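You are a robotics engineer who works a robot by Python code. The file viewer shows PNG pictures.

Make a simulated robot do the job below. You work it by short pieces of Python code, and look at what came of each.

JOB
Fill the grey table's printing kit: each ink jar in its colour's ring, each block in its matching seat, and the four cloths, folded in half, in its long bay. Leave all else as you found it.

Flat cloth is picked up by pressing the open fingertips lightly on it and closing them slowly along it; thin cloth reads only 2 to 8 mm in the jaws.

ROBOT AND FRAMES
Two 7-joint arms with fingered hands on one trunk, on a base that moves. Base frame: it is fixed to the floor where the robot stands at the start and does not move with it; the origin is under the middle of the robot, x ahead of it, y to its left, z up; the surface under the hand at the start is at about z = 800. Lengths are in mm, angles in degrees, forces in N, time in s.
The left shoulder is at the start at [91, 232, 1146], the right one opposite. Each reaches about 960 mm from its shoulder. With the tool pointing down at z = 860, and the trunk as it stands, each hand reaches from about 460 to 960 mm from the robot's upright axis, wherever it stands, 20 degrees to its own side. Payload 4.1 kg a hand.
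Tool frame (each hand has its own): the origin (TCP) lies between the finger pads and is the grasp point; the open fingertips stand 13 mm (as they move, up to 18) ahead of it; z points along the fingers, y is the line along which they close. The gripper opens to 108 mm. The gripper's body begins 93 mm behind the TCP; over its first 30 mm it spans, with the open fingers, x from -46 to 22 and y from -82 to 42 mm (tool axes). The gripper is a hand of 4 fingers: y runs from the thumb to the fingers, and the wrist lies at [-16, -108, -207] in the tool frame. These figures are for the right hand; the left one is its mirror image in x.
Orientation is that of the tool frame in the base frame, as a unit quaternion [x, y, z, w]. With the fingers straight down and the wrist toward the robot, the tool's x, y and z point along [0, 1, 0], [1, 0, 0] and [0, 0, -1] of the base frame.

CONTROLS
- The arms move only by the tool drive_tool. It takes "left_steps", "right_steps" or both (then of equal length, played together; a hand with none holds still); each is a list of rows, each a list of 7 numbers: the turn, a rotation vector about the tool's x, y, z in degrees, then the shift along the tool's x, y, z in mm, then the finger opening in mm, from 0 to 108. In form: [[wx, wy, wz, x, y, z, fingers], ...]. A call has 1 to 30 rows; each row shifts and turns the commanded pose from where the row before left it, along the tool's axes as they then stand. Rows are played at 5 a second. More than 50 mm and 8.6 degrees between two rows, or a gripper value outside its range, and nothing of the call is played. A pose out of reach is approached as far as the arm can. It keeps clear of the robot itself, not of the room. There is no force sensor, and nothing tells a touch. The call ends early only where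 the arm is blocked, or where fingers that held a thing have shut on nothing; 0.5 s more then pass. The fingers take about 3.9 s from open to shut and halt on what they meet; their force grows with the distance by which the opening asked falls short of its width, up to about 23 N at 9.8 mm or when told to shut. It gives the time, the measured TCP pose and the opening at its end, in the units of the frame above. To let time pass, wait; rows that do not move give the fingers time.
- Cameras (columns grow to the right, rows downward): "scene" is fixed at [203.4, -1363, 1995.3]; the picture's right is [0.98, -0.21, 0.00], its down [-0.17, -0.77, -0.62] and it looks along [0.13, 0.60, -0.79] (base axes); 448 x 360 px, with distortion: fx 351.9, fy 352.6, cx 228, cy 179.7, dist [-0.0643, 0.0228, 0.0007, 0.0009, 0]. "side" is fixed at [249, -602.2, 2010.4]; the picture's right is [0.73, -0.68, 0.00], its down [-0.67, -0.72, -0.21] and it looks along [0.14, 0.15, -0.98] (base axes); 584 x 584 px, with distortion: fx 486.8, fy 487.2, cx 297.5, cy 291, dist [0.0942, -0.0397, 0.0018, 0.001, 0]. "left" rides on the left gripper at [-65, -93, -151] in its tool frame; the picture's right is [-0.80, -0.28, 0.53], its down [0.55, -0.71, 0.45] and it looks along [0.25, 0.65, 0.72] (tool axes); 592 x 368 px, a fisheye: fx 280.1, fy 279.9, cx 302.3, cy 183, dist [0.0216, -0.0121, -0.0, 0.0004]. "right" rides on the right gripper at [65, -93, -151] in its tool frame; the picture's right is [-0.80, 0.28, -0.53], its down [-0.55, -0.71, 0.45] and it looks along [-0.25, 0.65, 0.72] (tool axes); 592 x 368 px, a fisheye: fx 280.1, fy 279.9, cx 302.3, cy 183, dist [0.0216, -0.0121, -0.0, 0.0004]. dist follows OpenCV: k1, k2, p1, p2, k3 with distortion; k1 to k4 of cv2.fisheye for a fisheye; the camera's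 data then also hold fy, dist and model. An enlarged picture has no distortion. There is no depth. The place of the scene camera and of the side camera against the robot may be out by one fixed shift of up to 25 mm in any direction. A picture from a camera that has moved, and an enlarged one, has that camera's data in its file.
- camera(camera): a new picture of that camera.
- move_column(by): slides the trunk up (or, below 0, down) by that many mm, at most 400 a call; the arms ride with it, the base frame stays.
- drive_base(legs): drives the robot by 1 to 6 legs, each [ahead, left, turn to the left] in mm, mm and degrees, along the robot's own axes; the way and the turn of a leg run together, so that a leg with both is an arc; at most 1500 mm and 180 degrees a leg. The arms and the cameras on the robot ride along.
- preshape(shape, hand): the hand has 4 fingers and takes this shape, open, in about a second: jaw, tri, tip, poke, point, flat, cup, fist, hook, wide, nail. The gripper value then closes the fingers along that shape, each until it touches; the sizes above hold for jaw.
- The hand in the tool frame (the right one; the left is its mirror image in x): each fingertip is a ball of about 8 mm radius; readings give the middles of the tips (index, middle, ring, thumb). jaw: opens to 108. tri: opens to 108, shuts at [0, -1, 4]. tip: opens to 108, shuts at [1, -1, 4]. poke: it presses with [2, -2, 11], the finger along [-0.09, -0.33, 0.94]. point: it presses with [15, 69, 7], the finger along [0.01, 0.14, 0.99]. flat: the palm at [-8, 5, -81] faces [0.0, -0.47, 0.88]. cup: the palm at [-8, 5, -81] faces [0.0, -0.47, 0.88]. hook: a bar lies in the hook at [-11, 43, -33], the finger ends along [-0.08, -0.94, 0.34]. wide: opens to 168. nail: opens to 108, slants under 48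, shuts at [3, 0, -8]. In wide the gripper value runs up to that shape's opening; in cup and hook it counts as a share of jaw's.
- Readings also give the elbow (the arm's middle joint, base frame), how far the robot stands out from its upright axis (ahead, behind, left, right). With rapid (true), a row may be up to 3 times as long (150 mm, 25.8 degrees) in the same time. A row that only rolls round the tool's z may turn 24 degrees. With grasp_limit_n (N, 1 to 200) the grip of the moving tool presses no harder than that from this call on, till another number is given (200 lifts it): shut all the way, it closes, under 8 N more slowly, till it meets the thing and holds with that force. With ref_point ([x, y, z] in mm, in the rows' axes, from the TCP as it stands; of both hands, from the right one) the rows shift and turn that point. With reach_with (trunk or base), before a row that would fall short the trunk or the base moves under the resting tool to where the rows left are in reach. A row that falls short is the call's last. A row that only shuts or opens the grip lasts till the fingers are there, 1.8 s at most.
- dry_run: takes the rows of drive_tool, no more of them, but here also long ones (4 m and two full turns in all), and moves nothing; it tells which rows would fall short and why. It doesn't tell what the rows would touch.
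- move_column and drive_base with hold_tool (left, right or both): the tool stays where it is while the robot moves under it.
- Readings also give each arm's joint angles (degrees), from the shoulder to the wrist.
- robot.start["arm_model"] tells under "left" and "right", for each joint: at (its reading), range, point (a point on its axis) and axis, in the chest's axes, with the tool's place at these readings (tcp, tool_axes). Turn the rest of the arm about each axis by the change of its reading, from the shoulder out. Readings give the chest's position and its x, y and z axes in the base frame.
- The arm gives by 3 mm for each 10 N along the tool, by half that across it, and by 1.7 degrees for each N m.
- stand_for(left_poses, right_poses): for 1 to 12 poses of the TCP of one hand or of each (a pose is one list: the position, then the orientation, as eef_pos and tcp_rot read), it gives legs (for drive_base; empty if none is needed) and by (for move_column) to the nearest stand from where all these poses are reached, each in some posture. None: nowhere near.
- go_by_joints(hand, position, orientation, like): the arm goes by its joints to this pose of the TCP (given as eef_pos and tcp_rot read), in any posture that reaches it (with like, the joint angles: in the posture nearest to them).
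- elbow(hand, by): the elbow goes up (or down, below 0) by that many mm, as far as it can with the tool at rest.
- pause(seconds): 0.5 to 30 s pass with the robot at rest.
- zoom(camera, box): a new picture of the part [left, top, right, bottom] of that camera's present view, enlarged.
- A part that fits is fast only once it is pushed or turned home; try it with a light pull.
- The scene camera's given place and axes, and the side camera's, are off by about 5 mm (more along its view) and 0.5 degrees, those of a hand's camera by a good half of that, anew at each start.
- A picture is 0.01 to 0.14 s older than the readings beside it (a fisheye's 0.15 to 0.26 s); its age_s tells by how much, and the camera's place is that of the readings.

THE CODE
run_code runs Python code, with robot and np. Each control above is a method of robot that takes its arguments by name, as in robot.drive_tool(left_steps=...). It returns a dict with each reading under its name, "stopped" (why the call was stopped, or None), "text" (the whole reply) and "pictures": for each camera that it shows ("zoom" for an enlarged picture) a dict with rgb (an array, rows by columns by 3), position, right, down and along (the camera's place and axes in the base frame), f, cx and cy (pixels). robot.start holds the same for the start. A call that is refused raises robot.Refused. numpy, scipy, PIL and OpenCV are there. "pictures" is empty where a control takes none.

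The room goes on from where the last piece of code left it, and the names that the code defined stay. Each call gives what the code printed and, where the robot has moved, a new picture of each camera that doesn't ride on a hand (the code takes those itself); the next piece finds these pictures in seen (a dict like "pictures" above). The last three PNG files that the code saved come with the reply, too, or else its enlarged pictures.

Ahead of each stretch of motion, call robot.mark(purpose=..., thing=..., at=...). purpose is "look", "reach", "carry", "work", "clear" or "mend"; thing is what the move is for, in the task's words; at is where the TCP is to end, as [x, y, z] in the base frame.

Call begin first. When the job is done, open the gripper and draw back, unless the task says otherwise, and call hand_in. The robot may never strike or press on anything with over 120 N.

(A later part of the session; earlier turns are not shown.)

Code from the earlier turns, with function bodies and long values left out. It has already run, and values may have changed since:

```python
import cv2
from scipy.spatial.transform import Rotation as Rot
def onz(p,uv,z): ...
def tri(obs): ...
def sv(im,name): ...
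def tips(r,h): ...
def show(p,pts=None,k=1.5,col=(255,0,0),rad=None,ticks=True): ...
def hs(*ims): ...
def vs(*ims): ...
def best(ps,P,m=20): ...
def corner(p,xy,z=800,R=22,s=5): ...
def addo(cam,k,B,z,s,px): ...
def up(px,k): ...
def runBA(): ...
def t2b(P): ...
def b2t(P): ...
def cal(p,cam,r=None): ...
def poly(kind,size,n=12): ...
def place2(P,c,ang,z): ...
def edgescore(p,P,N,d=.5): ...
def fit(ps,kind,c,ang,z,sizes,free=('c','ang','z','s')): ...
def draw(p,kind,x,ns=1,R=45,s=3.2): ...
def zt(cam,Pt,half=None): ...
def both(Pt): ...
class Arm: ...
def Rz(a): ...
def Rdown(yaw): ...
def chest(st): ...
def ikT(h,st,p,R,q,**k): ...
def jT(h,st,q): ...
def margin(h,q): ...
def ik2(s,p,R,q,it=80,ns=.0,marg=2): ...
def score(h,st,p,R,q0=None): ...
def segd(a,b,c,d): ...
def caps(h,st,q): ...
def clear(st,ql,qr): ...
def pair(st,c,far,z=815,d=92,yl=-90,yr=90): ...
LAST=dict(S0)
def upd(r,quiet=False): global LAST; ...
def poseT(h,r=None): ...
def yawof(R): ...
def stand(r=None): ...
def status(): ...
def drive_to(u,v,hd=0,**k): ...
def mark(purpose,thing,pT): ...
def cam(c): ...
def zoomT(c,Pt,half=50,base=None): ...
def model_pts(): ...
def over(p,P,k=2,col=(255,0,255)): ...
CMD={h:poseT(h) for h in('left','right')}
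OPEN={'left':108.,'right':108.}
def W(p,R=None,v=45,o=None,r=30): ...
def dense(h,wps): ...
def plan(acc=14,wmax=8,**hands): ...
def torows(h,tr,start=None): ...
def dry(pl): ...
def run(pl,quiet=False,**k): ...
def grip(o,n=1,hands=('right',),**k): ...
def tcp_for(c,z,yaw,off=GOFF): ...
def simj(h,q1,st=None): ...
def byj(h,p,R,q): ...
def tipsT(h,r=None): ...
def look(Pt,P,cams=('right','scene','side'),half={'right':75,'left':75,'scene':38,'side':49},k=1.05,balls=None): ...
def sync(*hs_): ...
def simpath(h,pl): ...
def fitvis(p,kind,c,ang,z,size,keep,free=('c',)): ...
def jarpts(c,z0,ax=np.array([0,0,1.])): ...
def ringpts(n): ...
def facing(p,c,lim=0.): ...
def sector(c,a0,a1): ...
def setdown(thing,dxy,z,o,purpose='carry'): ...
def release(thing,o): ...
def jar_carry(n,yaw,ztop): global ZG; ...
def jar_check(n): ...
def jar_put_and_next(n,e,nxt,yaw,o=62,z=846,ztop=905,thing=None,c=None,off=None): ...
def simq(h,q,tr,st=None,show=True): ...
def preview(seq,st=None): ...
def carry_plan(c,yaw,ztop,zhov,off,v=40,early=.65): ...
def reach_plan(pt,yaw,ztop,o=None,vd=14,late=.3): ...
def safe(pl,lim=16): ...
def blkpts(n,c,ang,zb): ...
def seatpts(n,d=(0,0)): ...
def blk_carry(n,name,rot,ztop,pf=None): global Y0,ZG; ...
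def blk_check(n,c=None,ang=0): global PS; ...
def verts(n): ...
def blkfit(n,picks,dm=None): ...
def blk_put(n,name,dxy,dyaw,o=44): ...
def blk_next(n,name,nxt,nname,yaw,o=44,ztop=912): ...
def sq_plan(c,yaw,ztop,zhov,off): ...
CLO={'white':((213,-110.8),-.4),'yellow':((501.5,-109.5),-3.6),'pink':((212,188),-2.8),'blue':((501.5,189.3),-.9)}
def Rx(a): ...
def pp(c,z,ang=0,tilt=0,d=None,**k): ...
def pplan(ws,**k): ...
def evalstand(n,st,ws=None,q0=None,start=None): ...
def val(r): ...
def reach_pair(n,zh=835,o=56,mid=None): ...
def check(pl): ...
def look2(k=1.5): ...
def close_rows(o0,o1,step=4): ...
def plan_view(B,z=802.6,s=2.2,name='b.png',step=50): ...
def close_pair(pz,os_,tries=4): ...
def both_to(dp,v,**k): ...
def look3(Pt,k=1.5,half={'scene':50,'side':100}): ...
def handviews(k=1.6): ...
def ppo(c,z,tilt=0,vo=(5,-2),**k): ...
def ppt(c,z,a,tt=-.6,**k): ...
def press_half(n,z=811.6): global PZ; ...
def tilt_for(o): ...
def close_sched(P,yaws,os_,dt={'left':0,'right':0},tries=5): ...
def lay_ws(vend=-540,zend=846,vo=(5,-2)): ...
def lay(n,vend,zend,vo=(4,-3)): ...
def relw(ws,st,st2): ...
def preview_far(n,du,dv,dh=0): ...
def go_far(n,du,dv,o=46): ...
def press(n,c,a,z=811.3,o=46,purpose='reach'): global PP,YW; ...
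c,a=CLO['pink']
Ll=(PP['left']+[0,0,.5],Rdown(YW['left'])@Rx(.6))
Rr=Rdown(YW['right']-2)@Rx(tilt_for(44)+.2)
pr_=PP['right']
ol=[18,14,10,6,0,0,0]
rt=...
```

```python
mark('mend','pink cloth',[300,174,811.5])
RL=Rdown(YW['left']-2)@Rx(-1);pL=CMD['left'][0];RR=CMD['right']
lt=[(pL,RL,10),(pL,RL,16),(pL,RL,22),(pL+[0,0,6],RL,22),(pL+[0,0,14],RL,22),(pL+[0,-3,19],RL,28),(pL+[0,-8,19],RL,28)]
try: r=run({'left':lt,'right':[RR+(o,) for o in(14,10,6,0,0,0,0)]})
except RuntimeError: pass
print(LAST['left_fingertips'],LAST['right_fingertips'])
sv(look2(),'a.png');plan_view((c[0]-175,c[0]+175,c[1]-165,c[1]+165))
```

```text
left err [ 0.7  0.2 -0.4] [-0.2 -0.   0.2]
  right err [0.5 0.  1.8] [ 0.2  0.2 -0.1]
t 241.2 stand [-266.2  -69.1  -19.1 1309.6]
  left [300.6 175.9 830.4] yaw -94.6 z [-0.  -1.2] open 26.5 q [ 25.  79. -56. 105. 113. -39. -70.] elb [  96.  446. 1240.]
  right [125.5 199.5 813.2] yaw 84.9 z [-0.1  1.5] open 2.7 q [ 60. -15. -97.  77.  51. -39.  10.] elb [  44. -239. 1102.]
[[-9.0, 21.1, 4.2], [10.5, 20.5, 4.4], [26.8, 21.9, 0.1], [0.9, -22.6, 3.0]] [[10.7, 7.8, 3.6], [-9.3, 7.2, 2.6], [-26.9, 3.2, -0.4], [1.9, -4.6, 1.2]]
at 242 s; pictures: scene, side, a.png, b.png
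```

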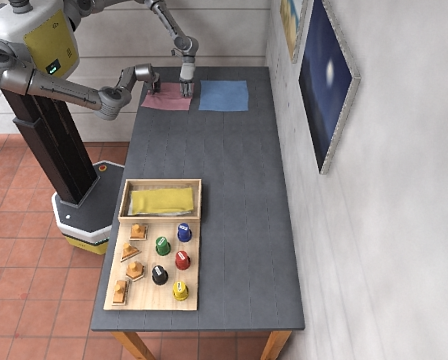

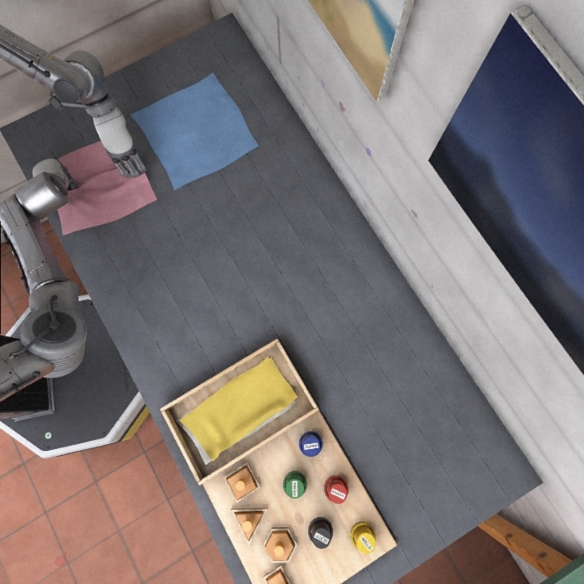

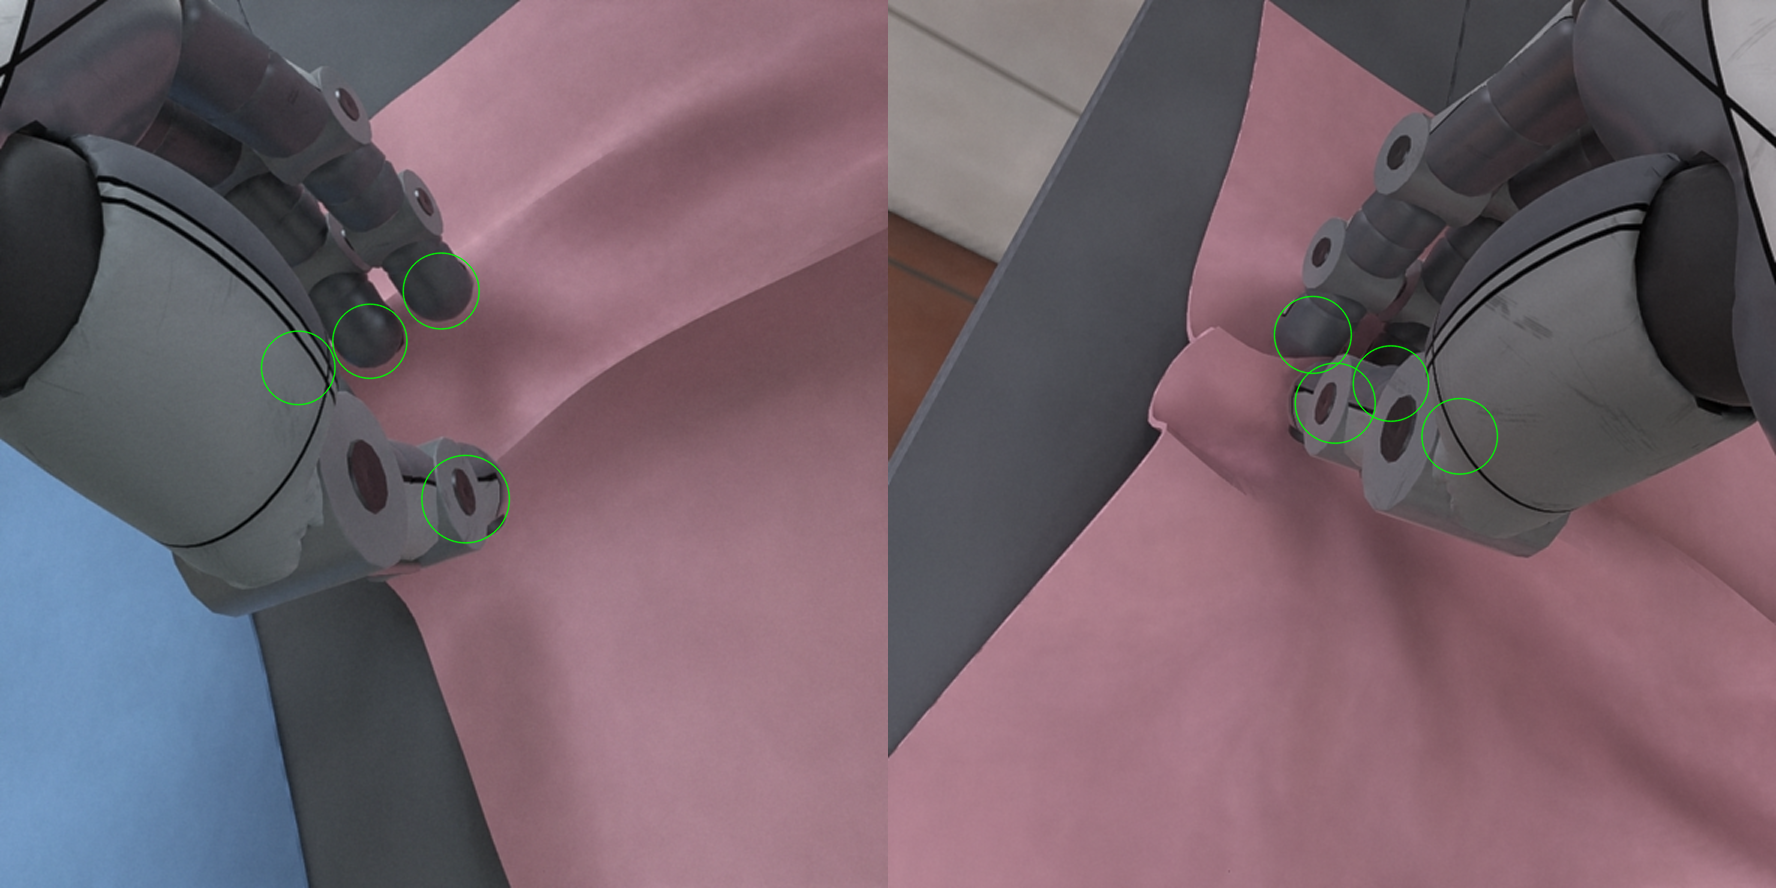

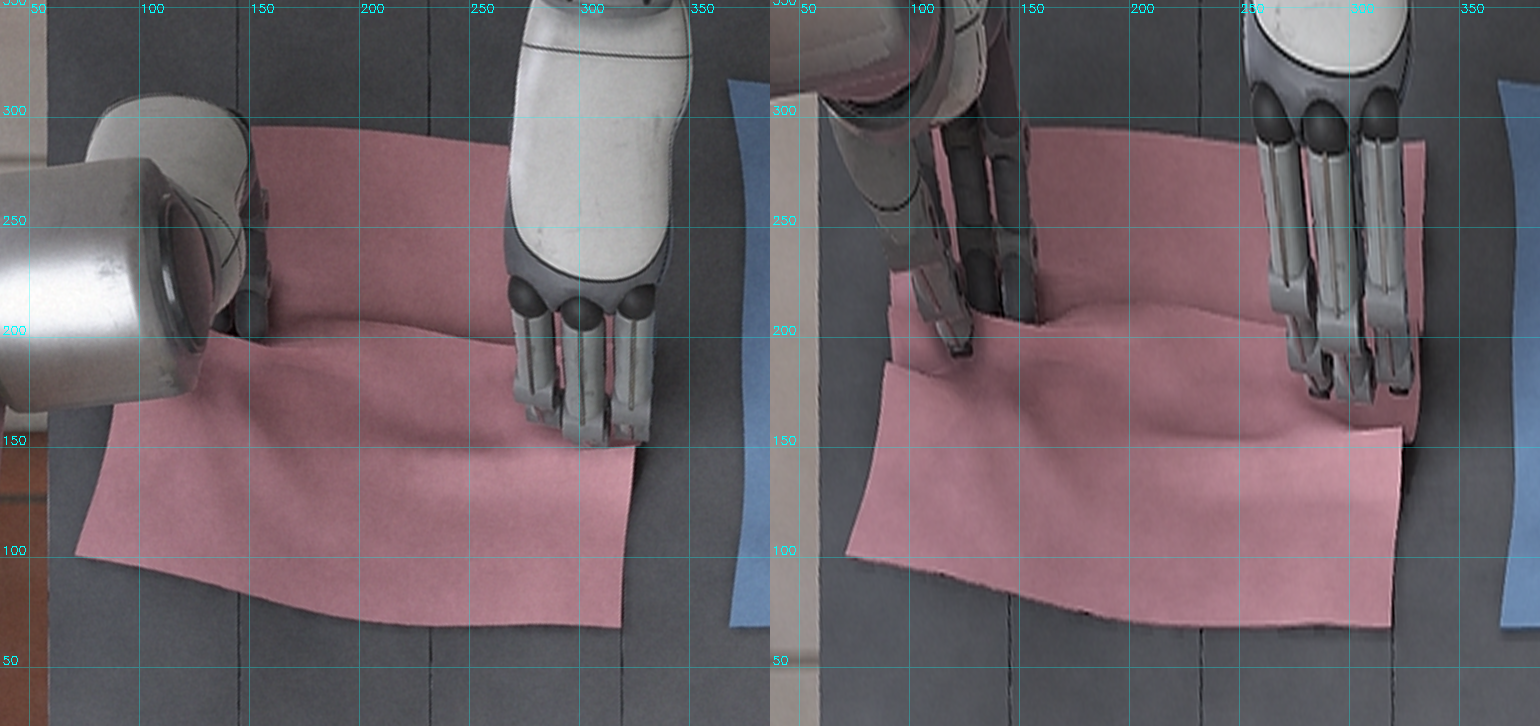

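```python
sync('left');YW['left']=-94.6;PP['left']=np.array([300.3,175.,811.6])
mark('mend','pink cloth',PP['left'])
r=run(plan(left=[W(PP['left'],Rdown(YW['left'])@Rx(-.6),v=6)]),quiet=True);print(poseT('left')[0]-PP['left'])
r=close_sched({'left':PP['left']},YW,[24,20,16,12,8,4,0,0],dt={'left':1.2})
sv(look2(),'a.png');plan_view((c[0]-175,c[0]+175,c[1]-165,c[1]+165))
```

```text
[-0.6 -0.4  1.9]
left err [-0.1  0.3  1.9] open 5.7 [[-9.9, 11.1, 4.0], [10.3, 9.2, 3.4], [27.6, 5.8, 0.1], [-3.2, -1.1, -0.2]]
at 245 s; pictures: scene, side, a.png, b.png
```

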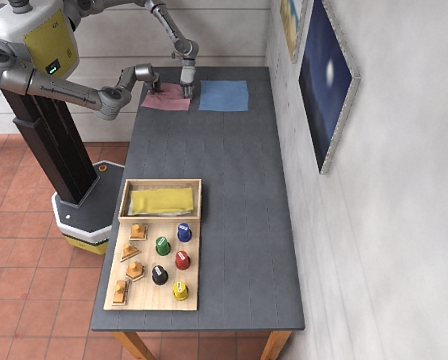

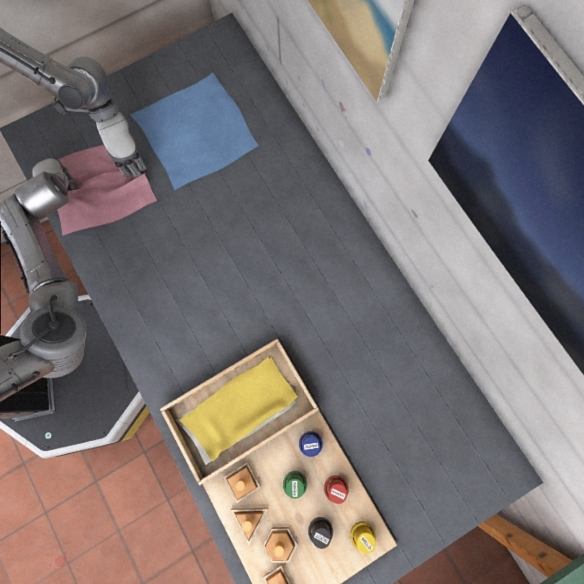

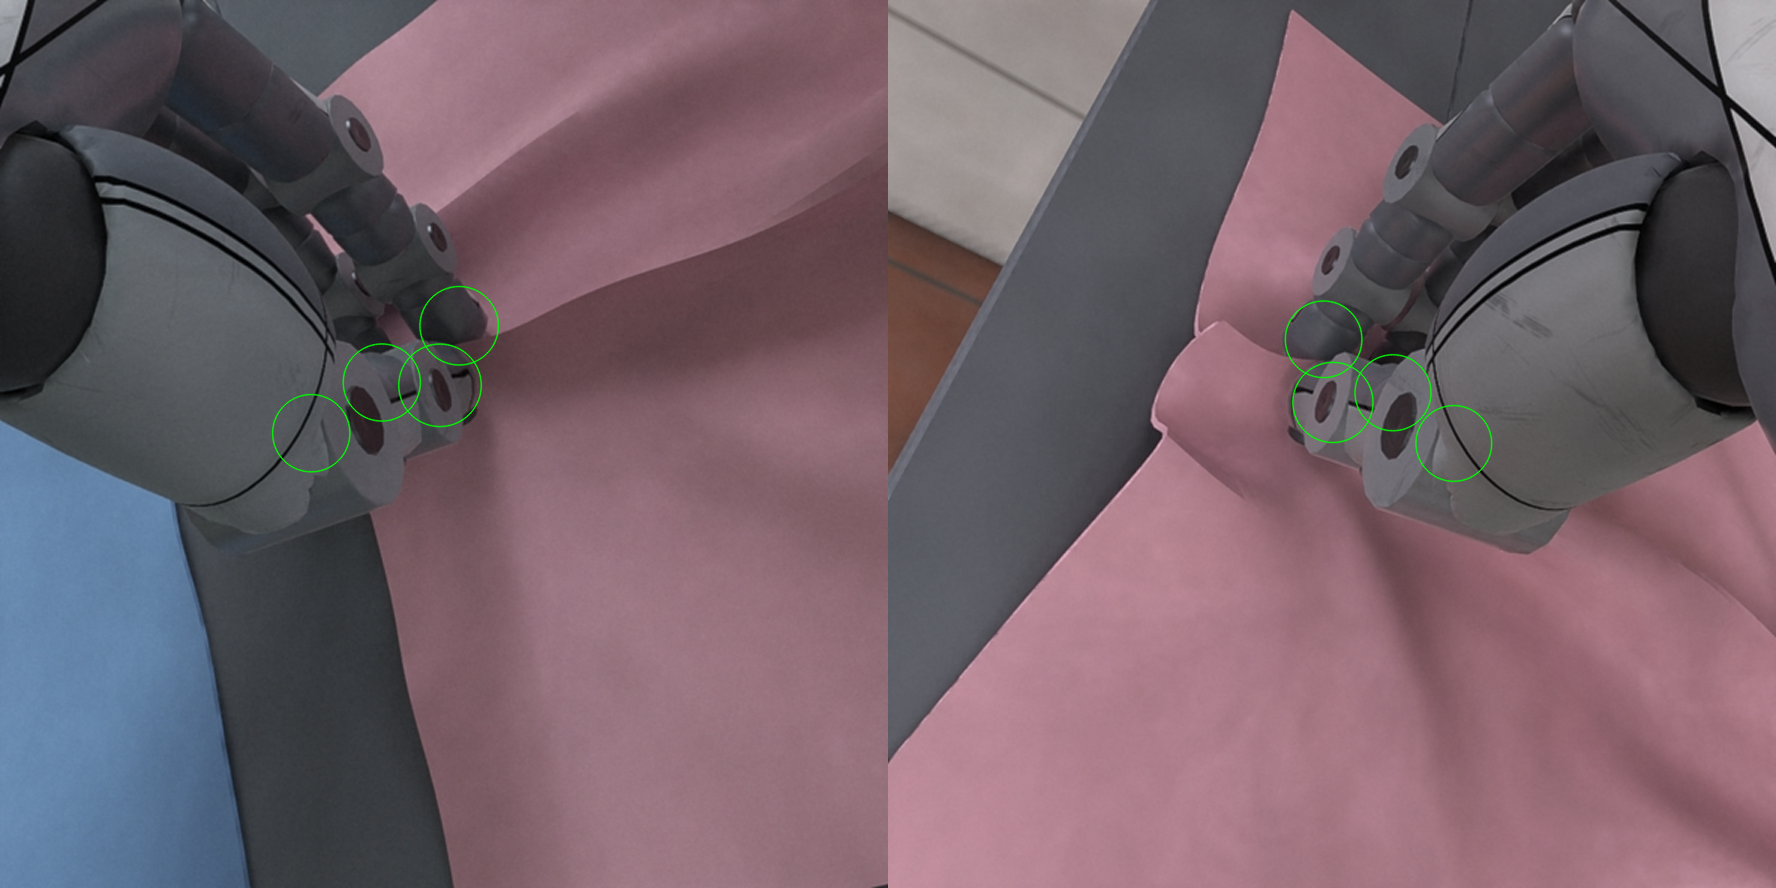

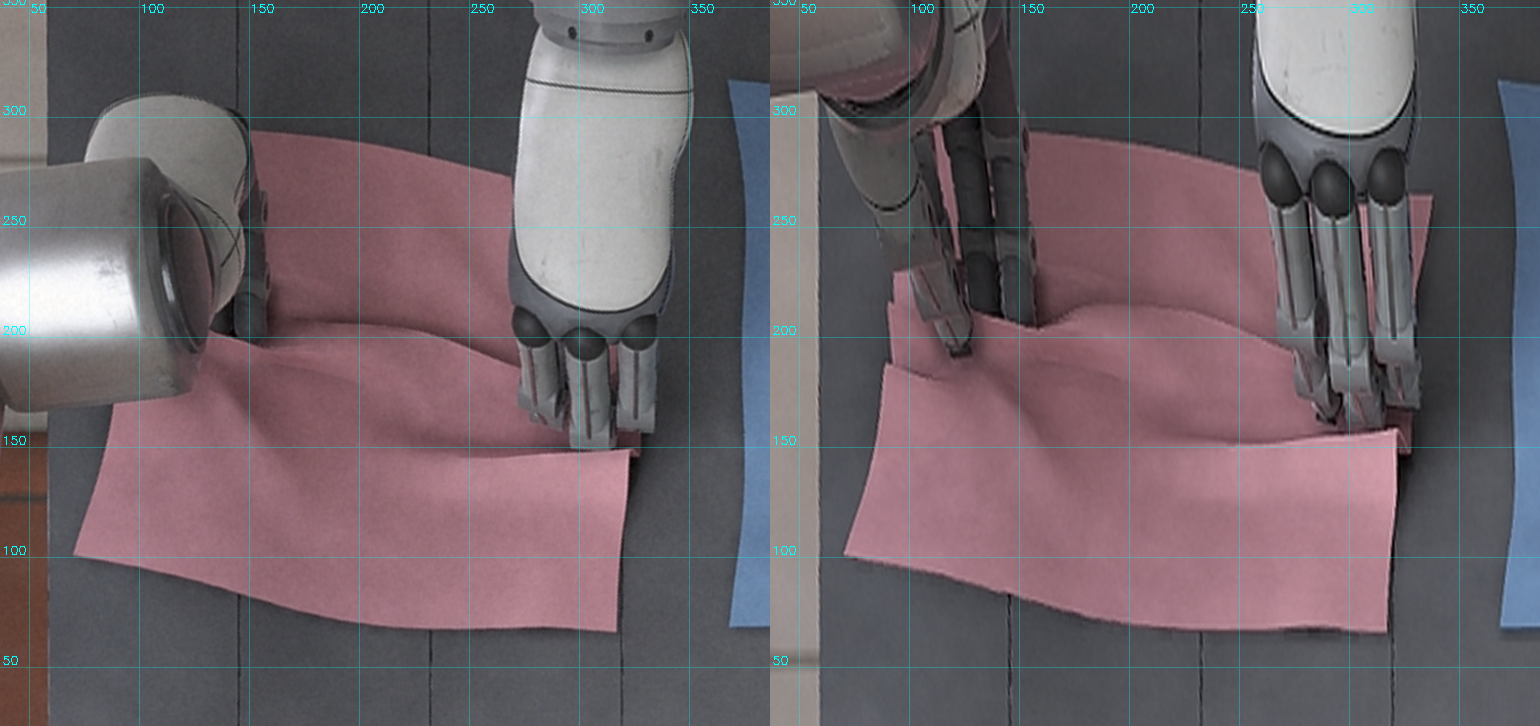

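```python
import inspect
print(CMD,OPEN,PP,YW)
plan_view((60,660,0,360),z=803,s=2.5,name='a.png')
```

```text
{'left': (array([300.3, 175. , 811.6]), array([[ 1. , -0.1, -0. ],
       [-0.1, -1. , -0. ],
       [ 0. ,  0. , -1. ]])), 'right': (array([125. , 199.5, 811.4]), array([[-1. ,  0.1,  0. ],
       [ 0.1,  1. ,  0. ],
       [ 0. ,  0. , -1. ]]))} {'left': 0, 'right': 0} {'left': array([300.3, 175. , 811.6]), 'right': array([125. , 199.5, 811.4])} {'left': -94.6, 'right': 85.0}
at 245 s; pictures: none, as the robot has not moved
```

View a.png

```text
The path a.png is not an absolute path, it should start with `/`. Maybe you meant /a.png?
```

```python
import os
print(os.getcwd())
plan_view((60,400,20,320),z=803,s=2.8,name='a.png')
sv(handviews(),'b.png')
```

```text
/workdir/runs/start0
at 245 s; pictures: a.png, b.png
```

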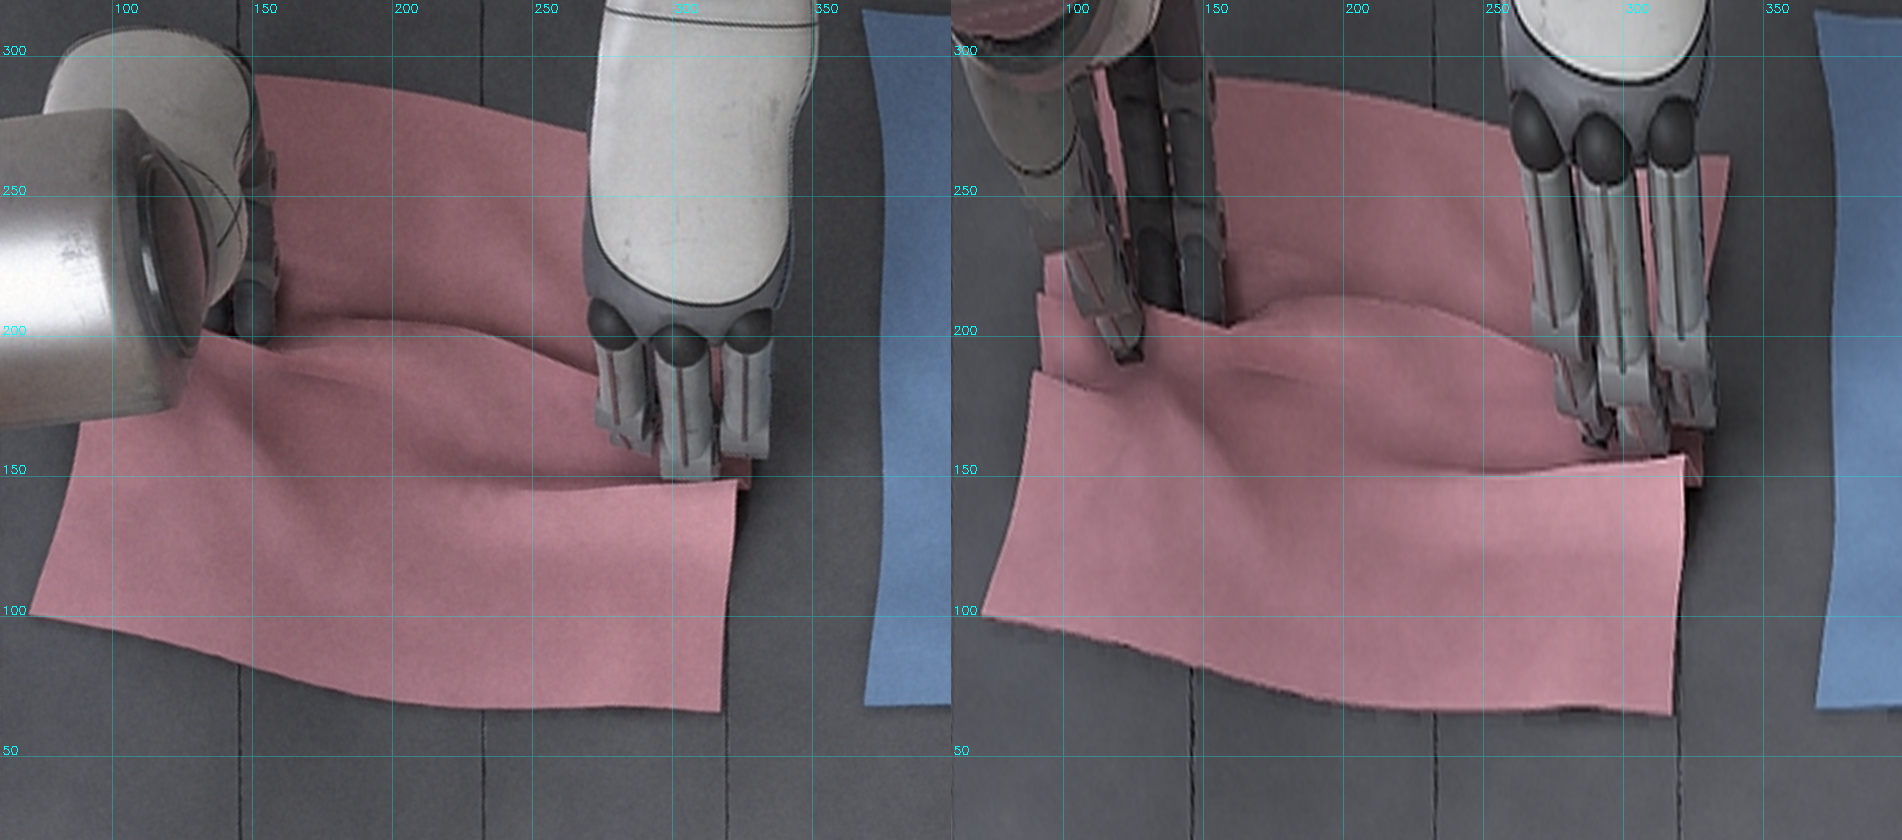

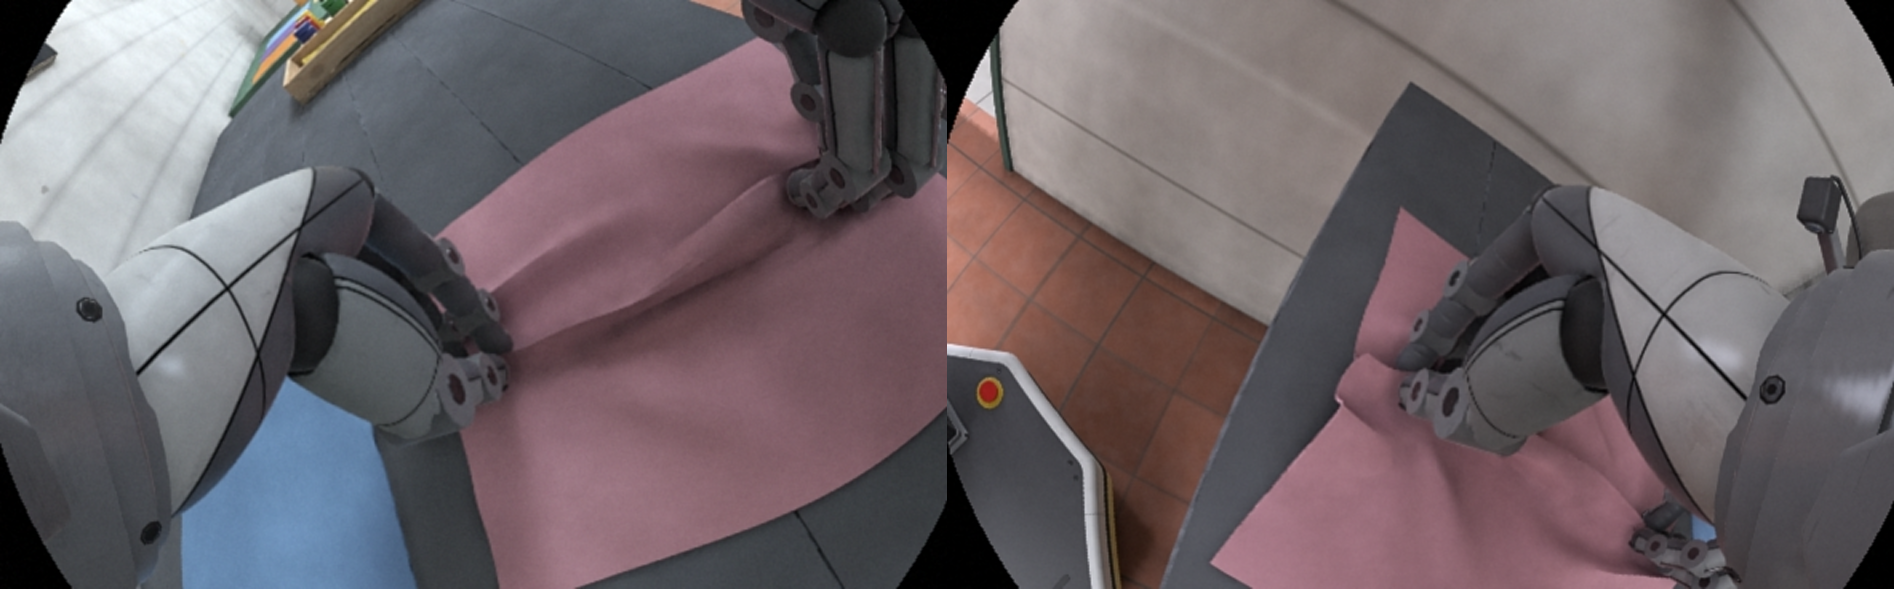

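```python
c=(CMD['left'][0]+CMD['right'][0])/2;print(c)
pl=pplan([both_to([0,0,25],10,r=0), pp((c[0]+20,c[1]-10),950,0,v=22)])
Q=check(pl)
print([min(margin(h,q).min() for q in Q[h]) for h in Q])
```

```text
[212.7 187.2 811.5]
  n 9 step [1. 2. 1. 2. 1. 1. 2.] min [ 24.  77. -56. 103. 111. -42. -71.] max [ 29.  91. -52. 114. 117. -39. -59.] err 0.2
  n 9 step [2. 1. 2. 2. 3. 2. 1.] min [ 60. -16. -97.  77.  51. -49.   8.] max [ 74.  -9. -85.  91.  64. -39.  12.] err 0.2
  clear arm/torso/wall [ 79 115 110]
   every row is in reach
[np.float64(30.068826092452785), np.float64(7.192816371402247)]
at 245 s; pictures: scene, side
```

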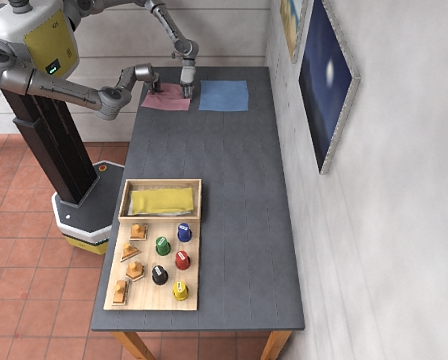

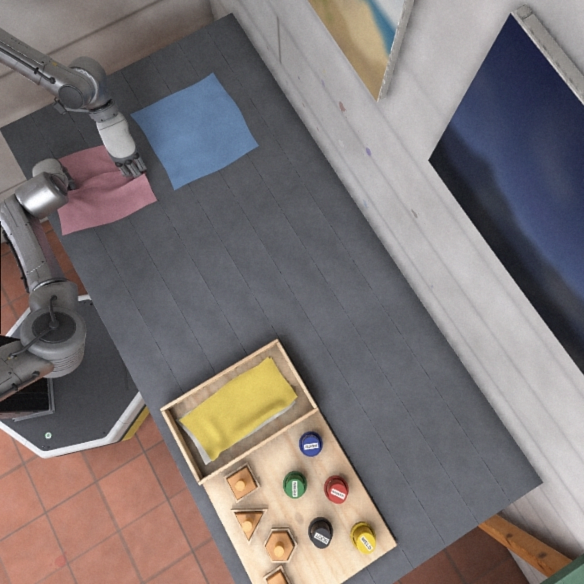

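```python
pl=pplan([both_to([0,0,25],10,r=0), pp((c[0],c[1]-10),950,0,v=22)])
Q=check(pl)
assert all(min(margin(h,q).min() for q in Q[h])>2.5 for h in Q)
mark('carry','pink cloth',pl['right'][-1][0])
r=run(pl)
sv(handviews(),'a.png');sv(look3([c[0],c[1]-10,890],k=1.5,half={'scene':40,'side':80}),'b.png')
```

```text
n 9 step [1. 2. 1. 2. 1. 0. 2.] min [ 24.  77. -56. 103. 111. -39. -71.] max [ 28.  93. -52. 118. 116. -39. -58.] err 0.2
  n 9 step [2. 1. 2. 3. 2. 2. 1.] min [ 60. -16. -97.  77.  51. -51.  10.] max [ 73.  -9. -86.  94.  61. -39.  12.] err 0.1
  clear arm/torso/wall [ 79 115 105]
   every row is in reach
  left err [-1.1 -0.2  0.1] [ 0.3  0.1 -0.6]
  right err [ 0.2 -0.7  0.6] [-0.1 -0.1 -0.2]
t 247.5 stand [-266.2  -69.1  -19.1 1309.1]
  left [299.5 177.1 950.1] yaw -90.6 z [-0.1  0.3] open 0.0 q [ 30.  93. -53. 118. 116. -40. -57.] elb [  77.  465. 1331.]
  right [124.8 176.6 950.6] yaw 89.8 z [ 0.1 -0.1] open 0.8 q [ 82.  -7. -92.  96.  63. -42.  18.] elb [ 110. -269. 1227.]
at 249 s; pictures: scene, side, a.png, b.png
```

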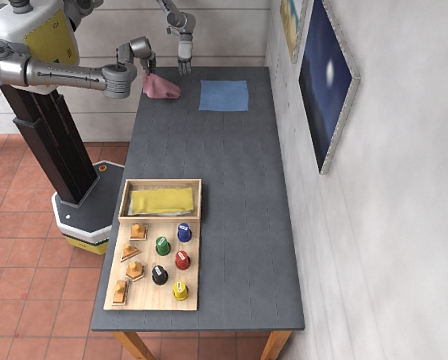

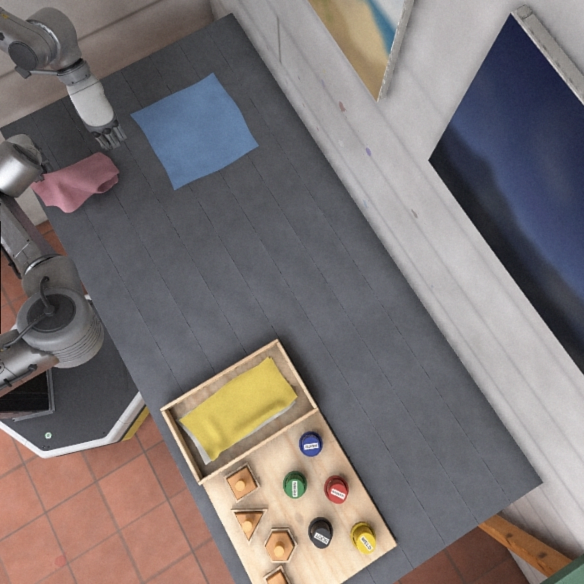

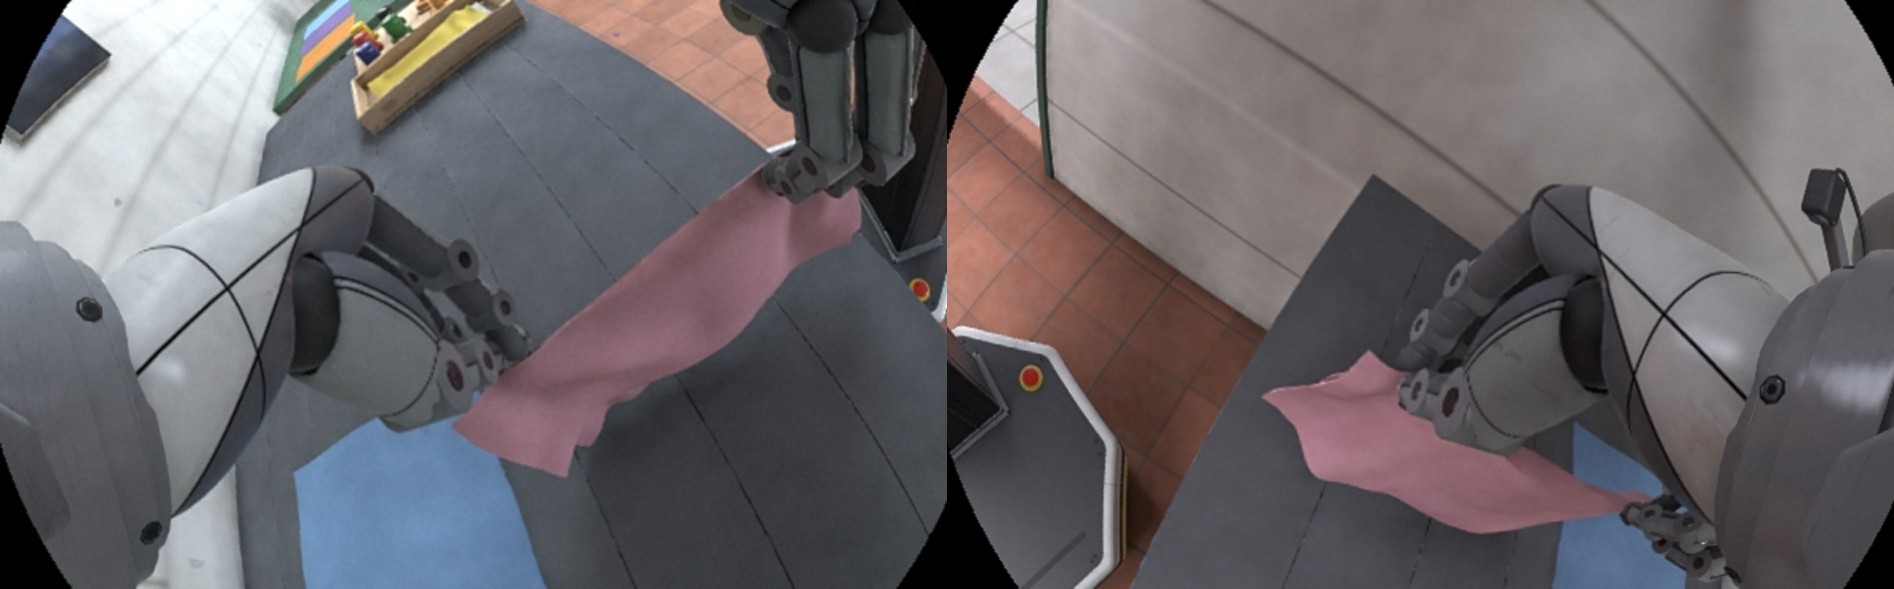

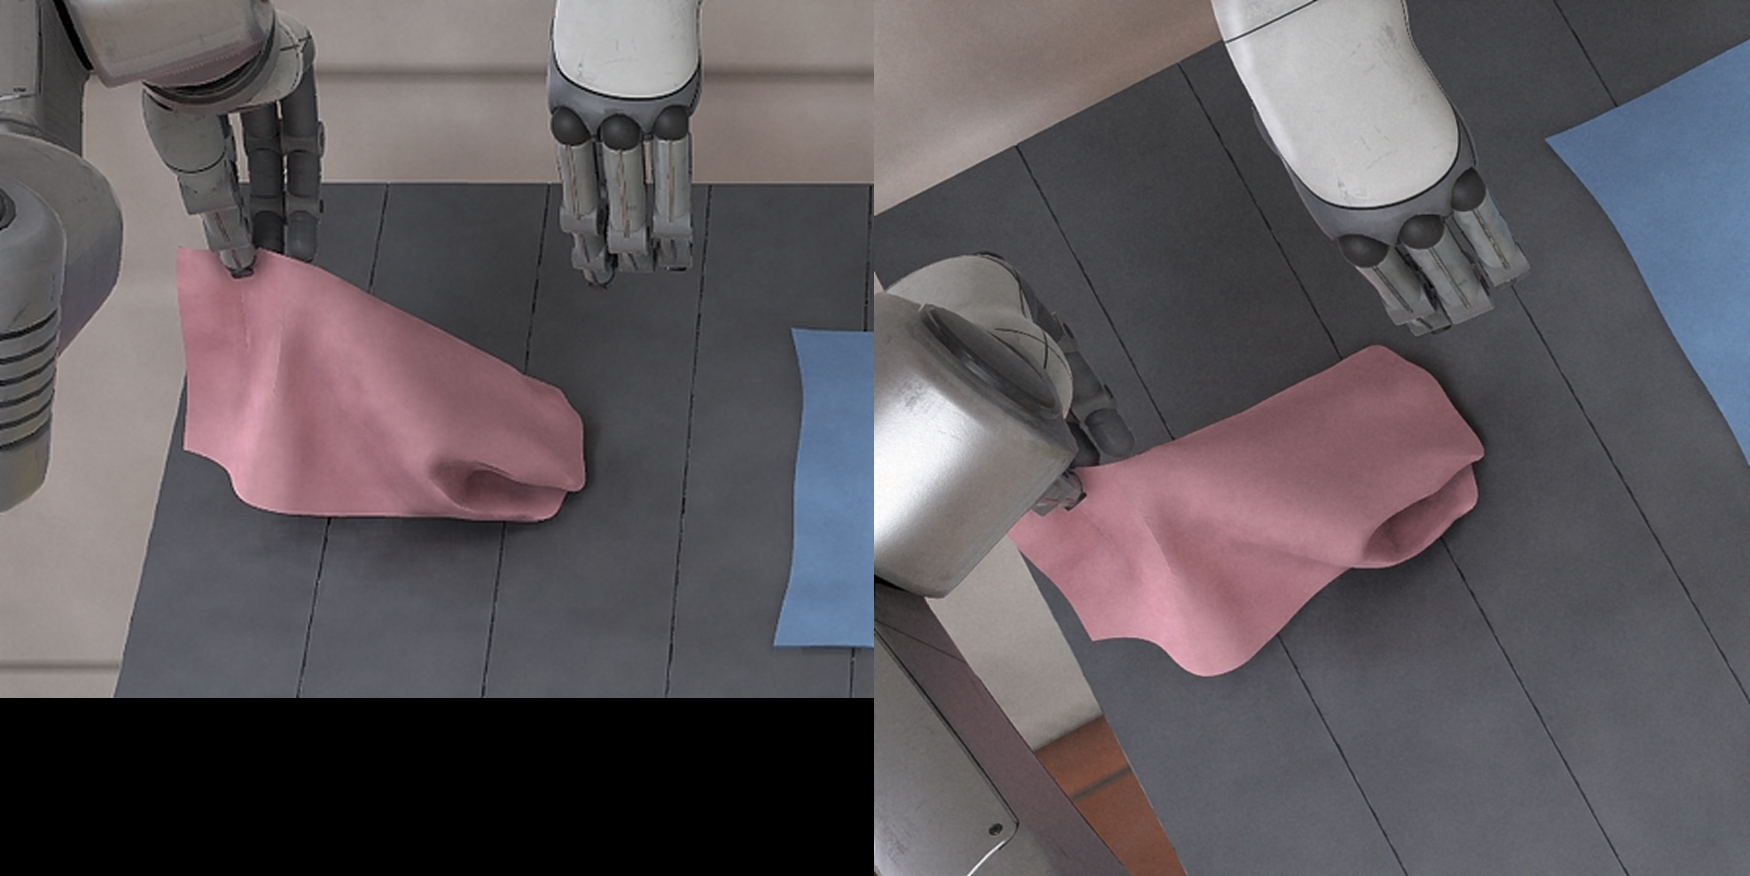

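```python
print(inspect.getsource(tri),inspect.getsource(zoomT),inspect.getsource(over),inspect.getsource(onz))
V={}
V['scene']=zoomT('scene',[200,170,870],30);V['side']=zoomT('side',[200,170,870],60)
V['left']=zoomT('left',[210,180,860],125);V['right']=zoomT('right',[200,180,860],125)
for k_,p in V.items(): print(k_,p['rgb'].shape,p['position'])
def rs(p,k): return cv2.resize(np.asarray(p['rgb']).astype(np.uint8),None,fx=k,fy=k,interpolation=cv2.INTER_CUBIC)
def pg(p,k=2,st=50):
    im=rs(p,k)
    for x in range(0,p['rgb'].shape[1],st):
        cv2.line(im,(int(x*k),0),(int(x*k),8),(0,255,255),1);cv2.putText(im,str(x),(int(x*k)+2,20),0,.4,(0,255,255))
    for y in range(0,p['rgb'].shape[0],st):
        cv2.line(im,(0,int(y*k)),(8,int(y*k)),(0,255,255),1);cv2.putText(im,str(y),(10,int(y*k)+4),0,.4,(0,255,255))
    return im
sv(hs(pg(V['scene']),pg(V['side'],1.6)),'a.png');sv(hs(pg(V['left'],1.6),pg(V['right'],1.6)),'b.png')
```

```text
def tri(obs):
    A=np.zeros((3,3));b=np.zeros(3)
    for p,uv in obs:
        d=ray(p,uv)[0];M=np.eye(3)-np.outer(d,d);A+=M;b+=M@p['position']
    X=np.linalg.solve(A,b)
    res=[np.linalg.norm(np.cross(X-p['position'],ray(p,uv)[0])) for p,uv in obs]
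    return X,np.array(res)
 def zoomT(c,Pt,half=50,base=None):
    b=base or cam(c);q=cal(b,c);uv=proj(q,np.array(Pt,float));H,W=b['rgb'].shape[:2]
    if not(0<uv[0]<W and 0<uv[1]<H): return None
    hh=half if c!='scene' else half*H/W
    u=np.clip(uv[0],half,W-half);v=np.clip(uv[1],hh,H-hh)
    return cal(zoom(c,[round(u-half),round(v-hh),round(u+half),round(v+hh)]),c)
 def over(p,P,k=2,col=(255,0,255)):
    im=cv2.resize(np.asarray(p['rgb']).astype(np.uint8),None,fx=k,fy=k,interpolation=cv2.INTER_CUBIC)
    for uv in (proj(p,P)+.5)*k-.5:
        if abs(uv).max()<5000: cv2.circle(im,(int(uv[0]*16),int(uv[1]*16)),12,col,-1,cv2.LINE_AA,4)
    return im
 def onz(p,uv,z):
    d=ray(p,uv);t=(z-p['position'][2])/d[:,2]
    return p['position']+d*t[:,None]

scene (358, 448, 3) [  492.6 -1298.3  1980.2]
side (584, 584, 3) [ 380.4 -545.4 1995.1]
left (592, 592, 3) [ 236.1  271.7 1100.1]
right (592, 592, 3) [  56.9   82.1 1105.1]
at 249 s; pictures: a.png, b.png
```

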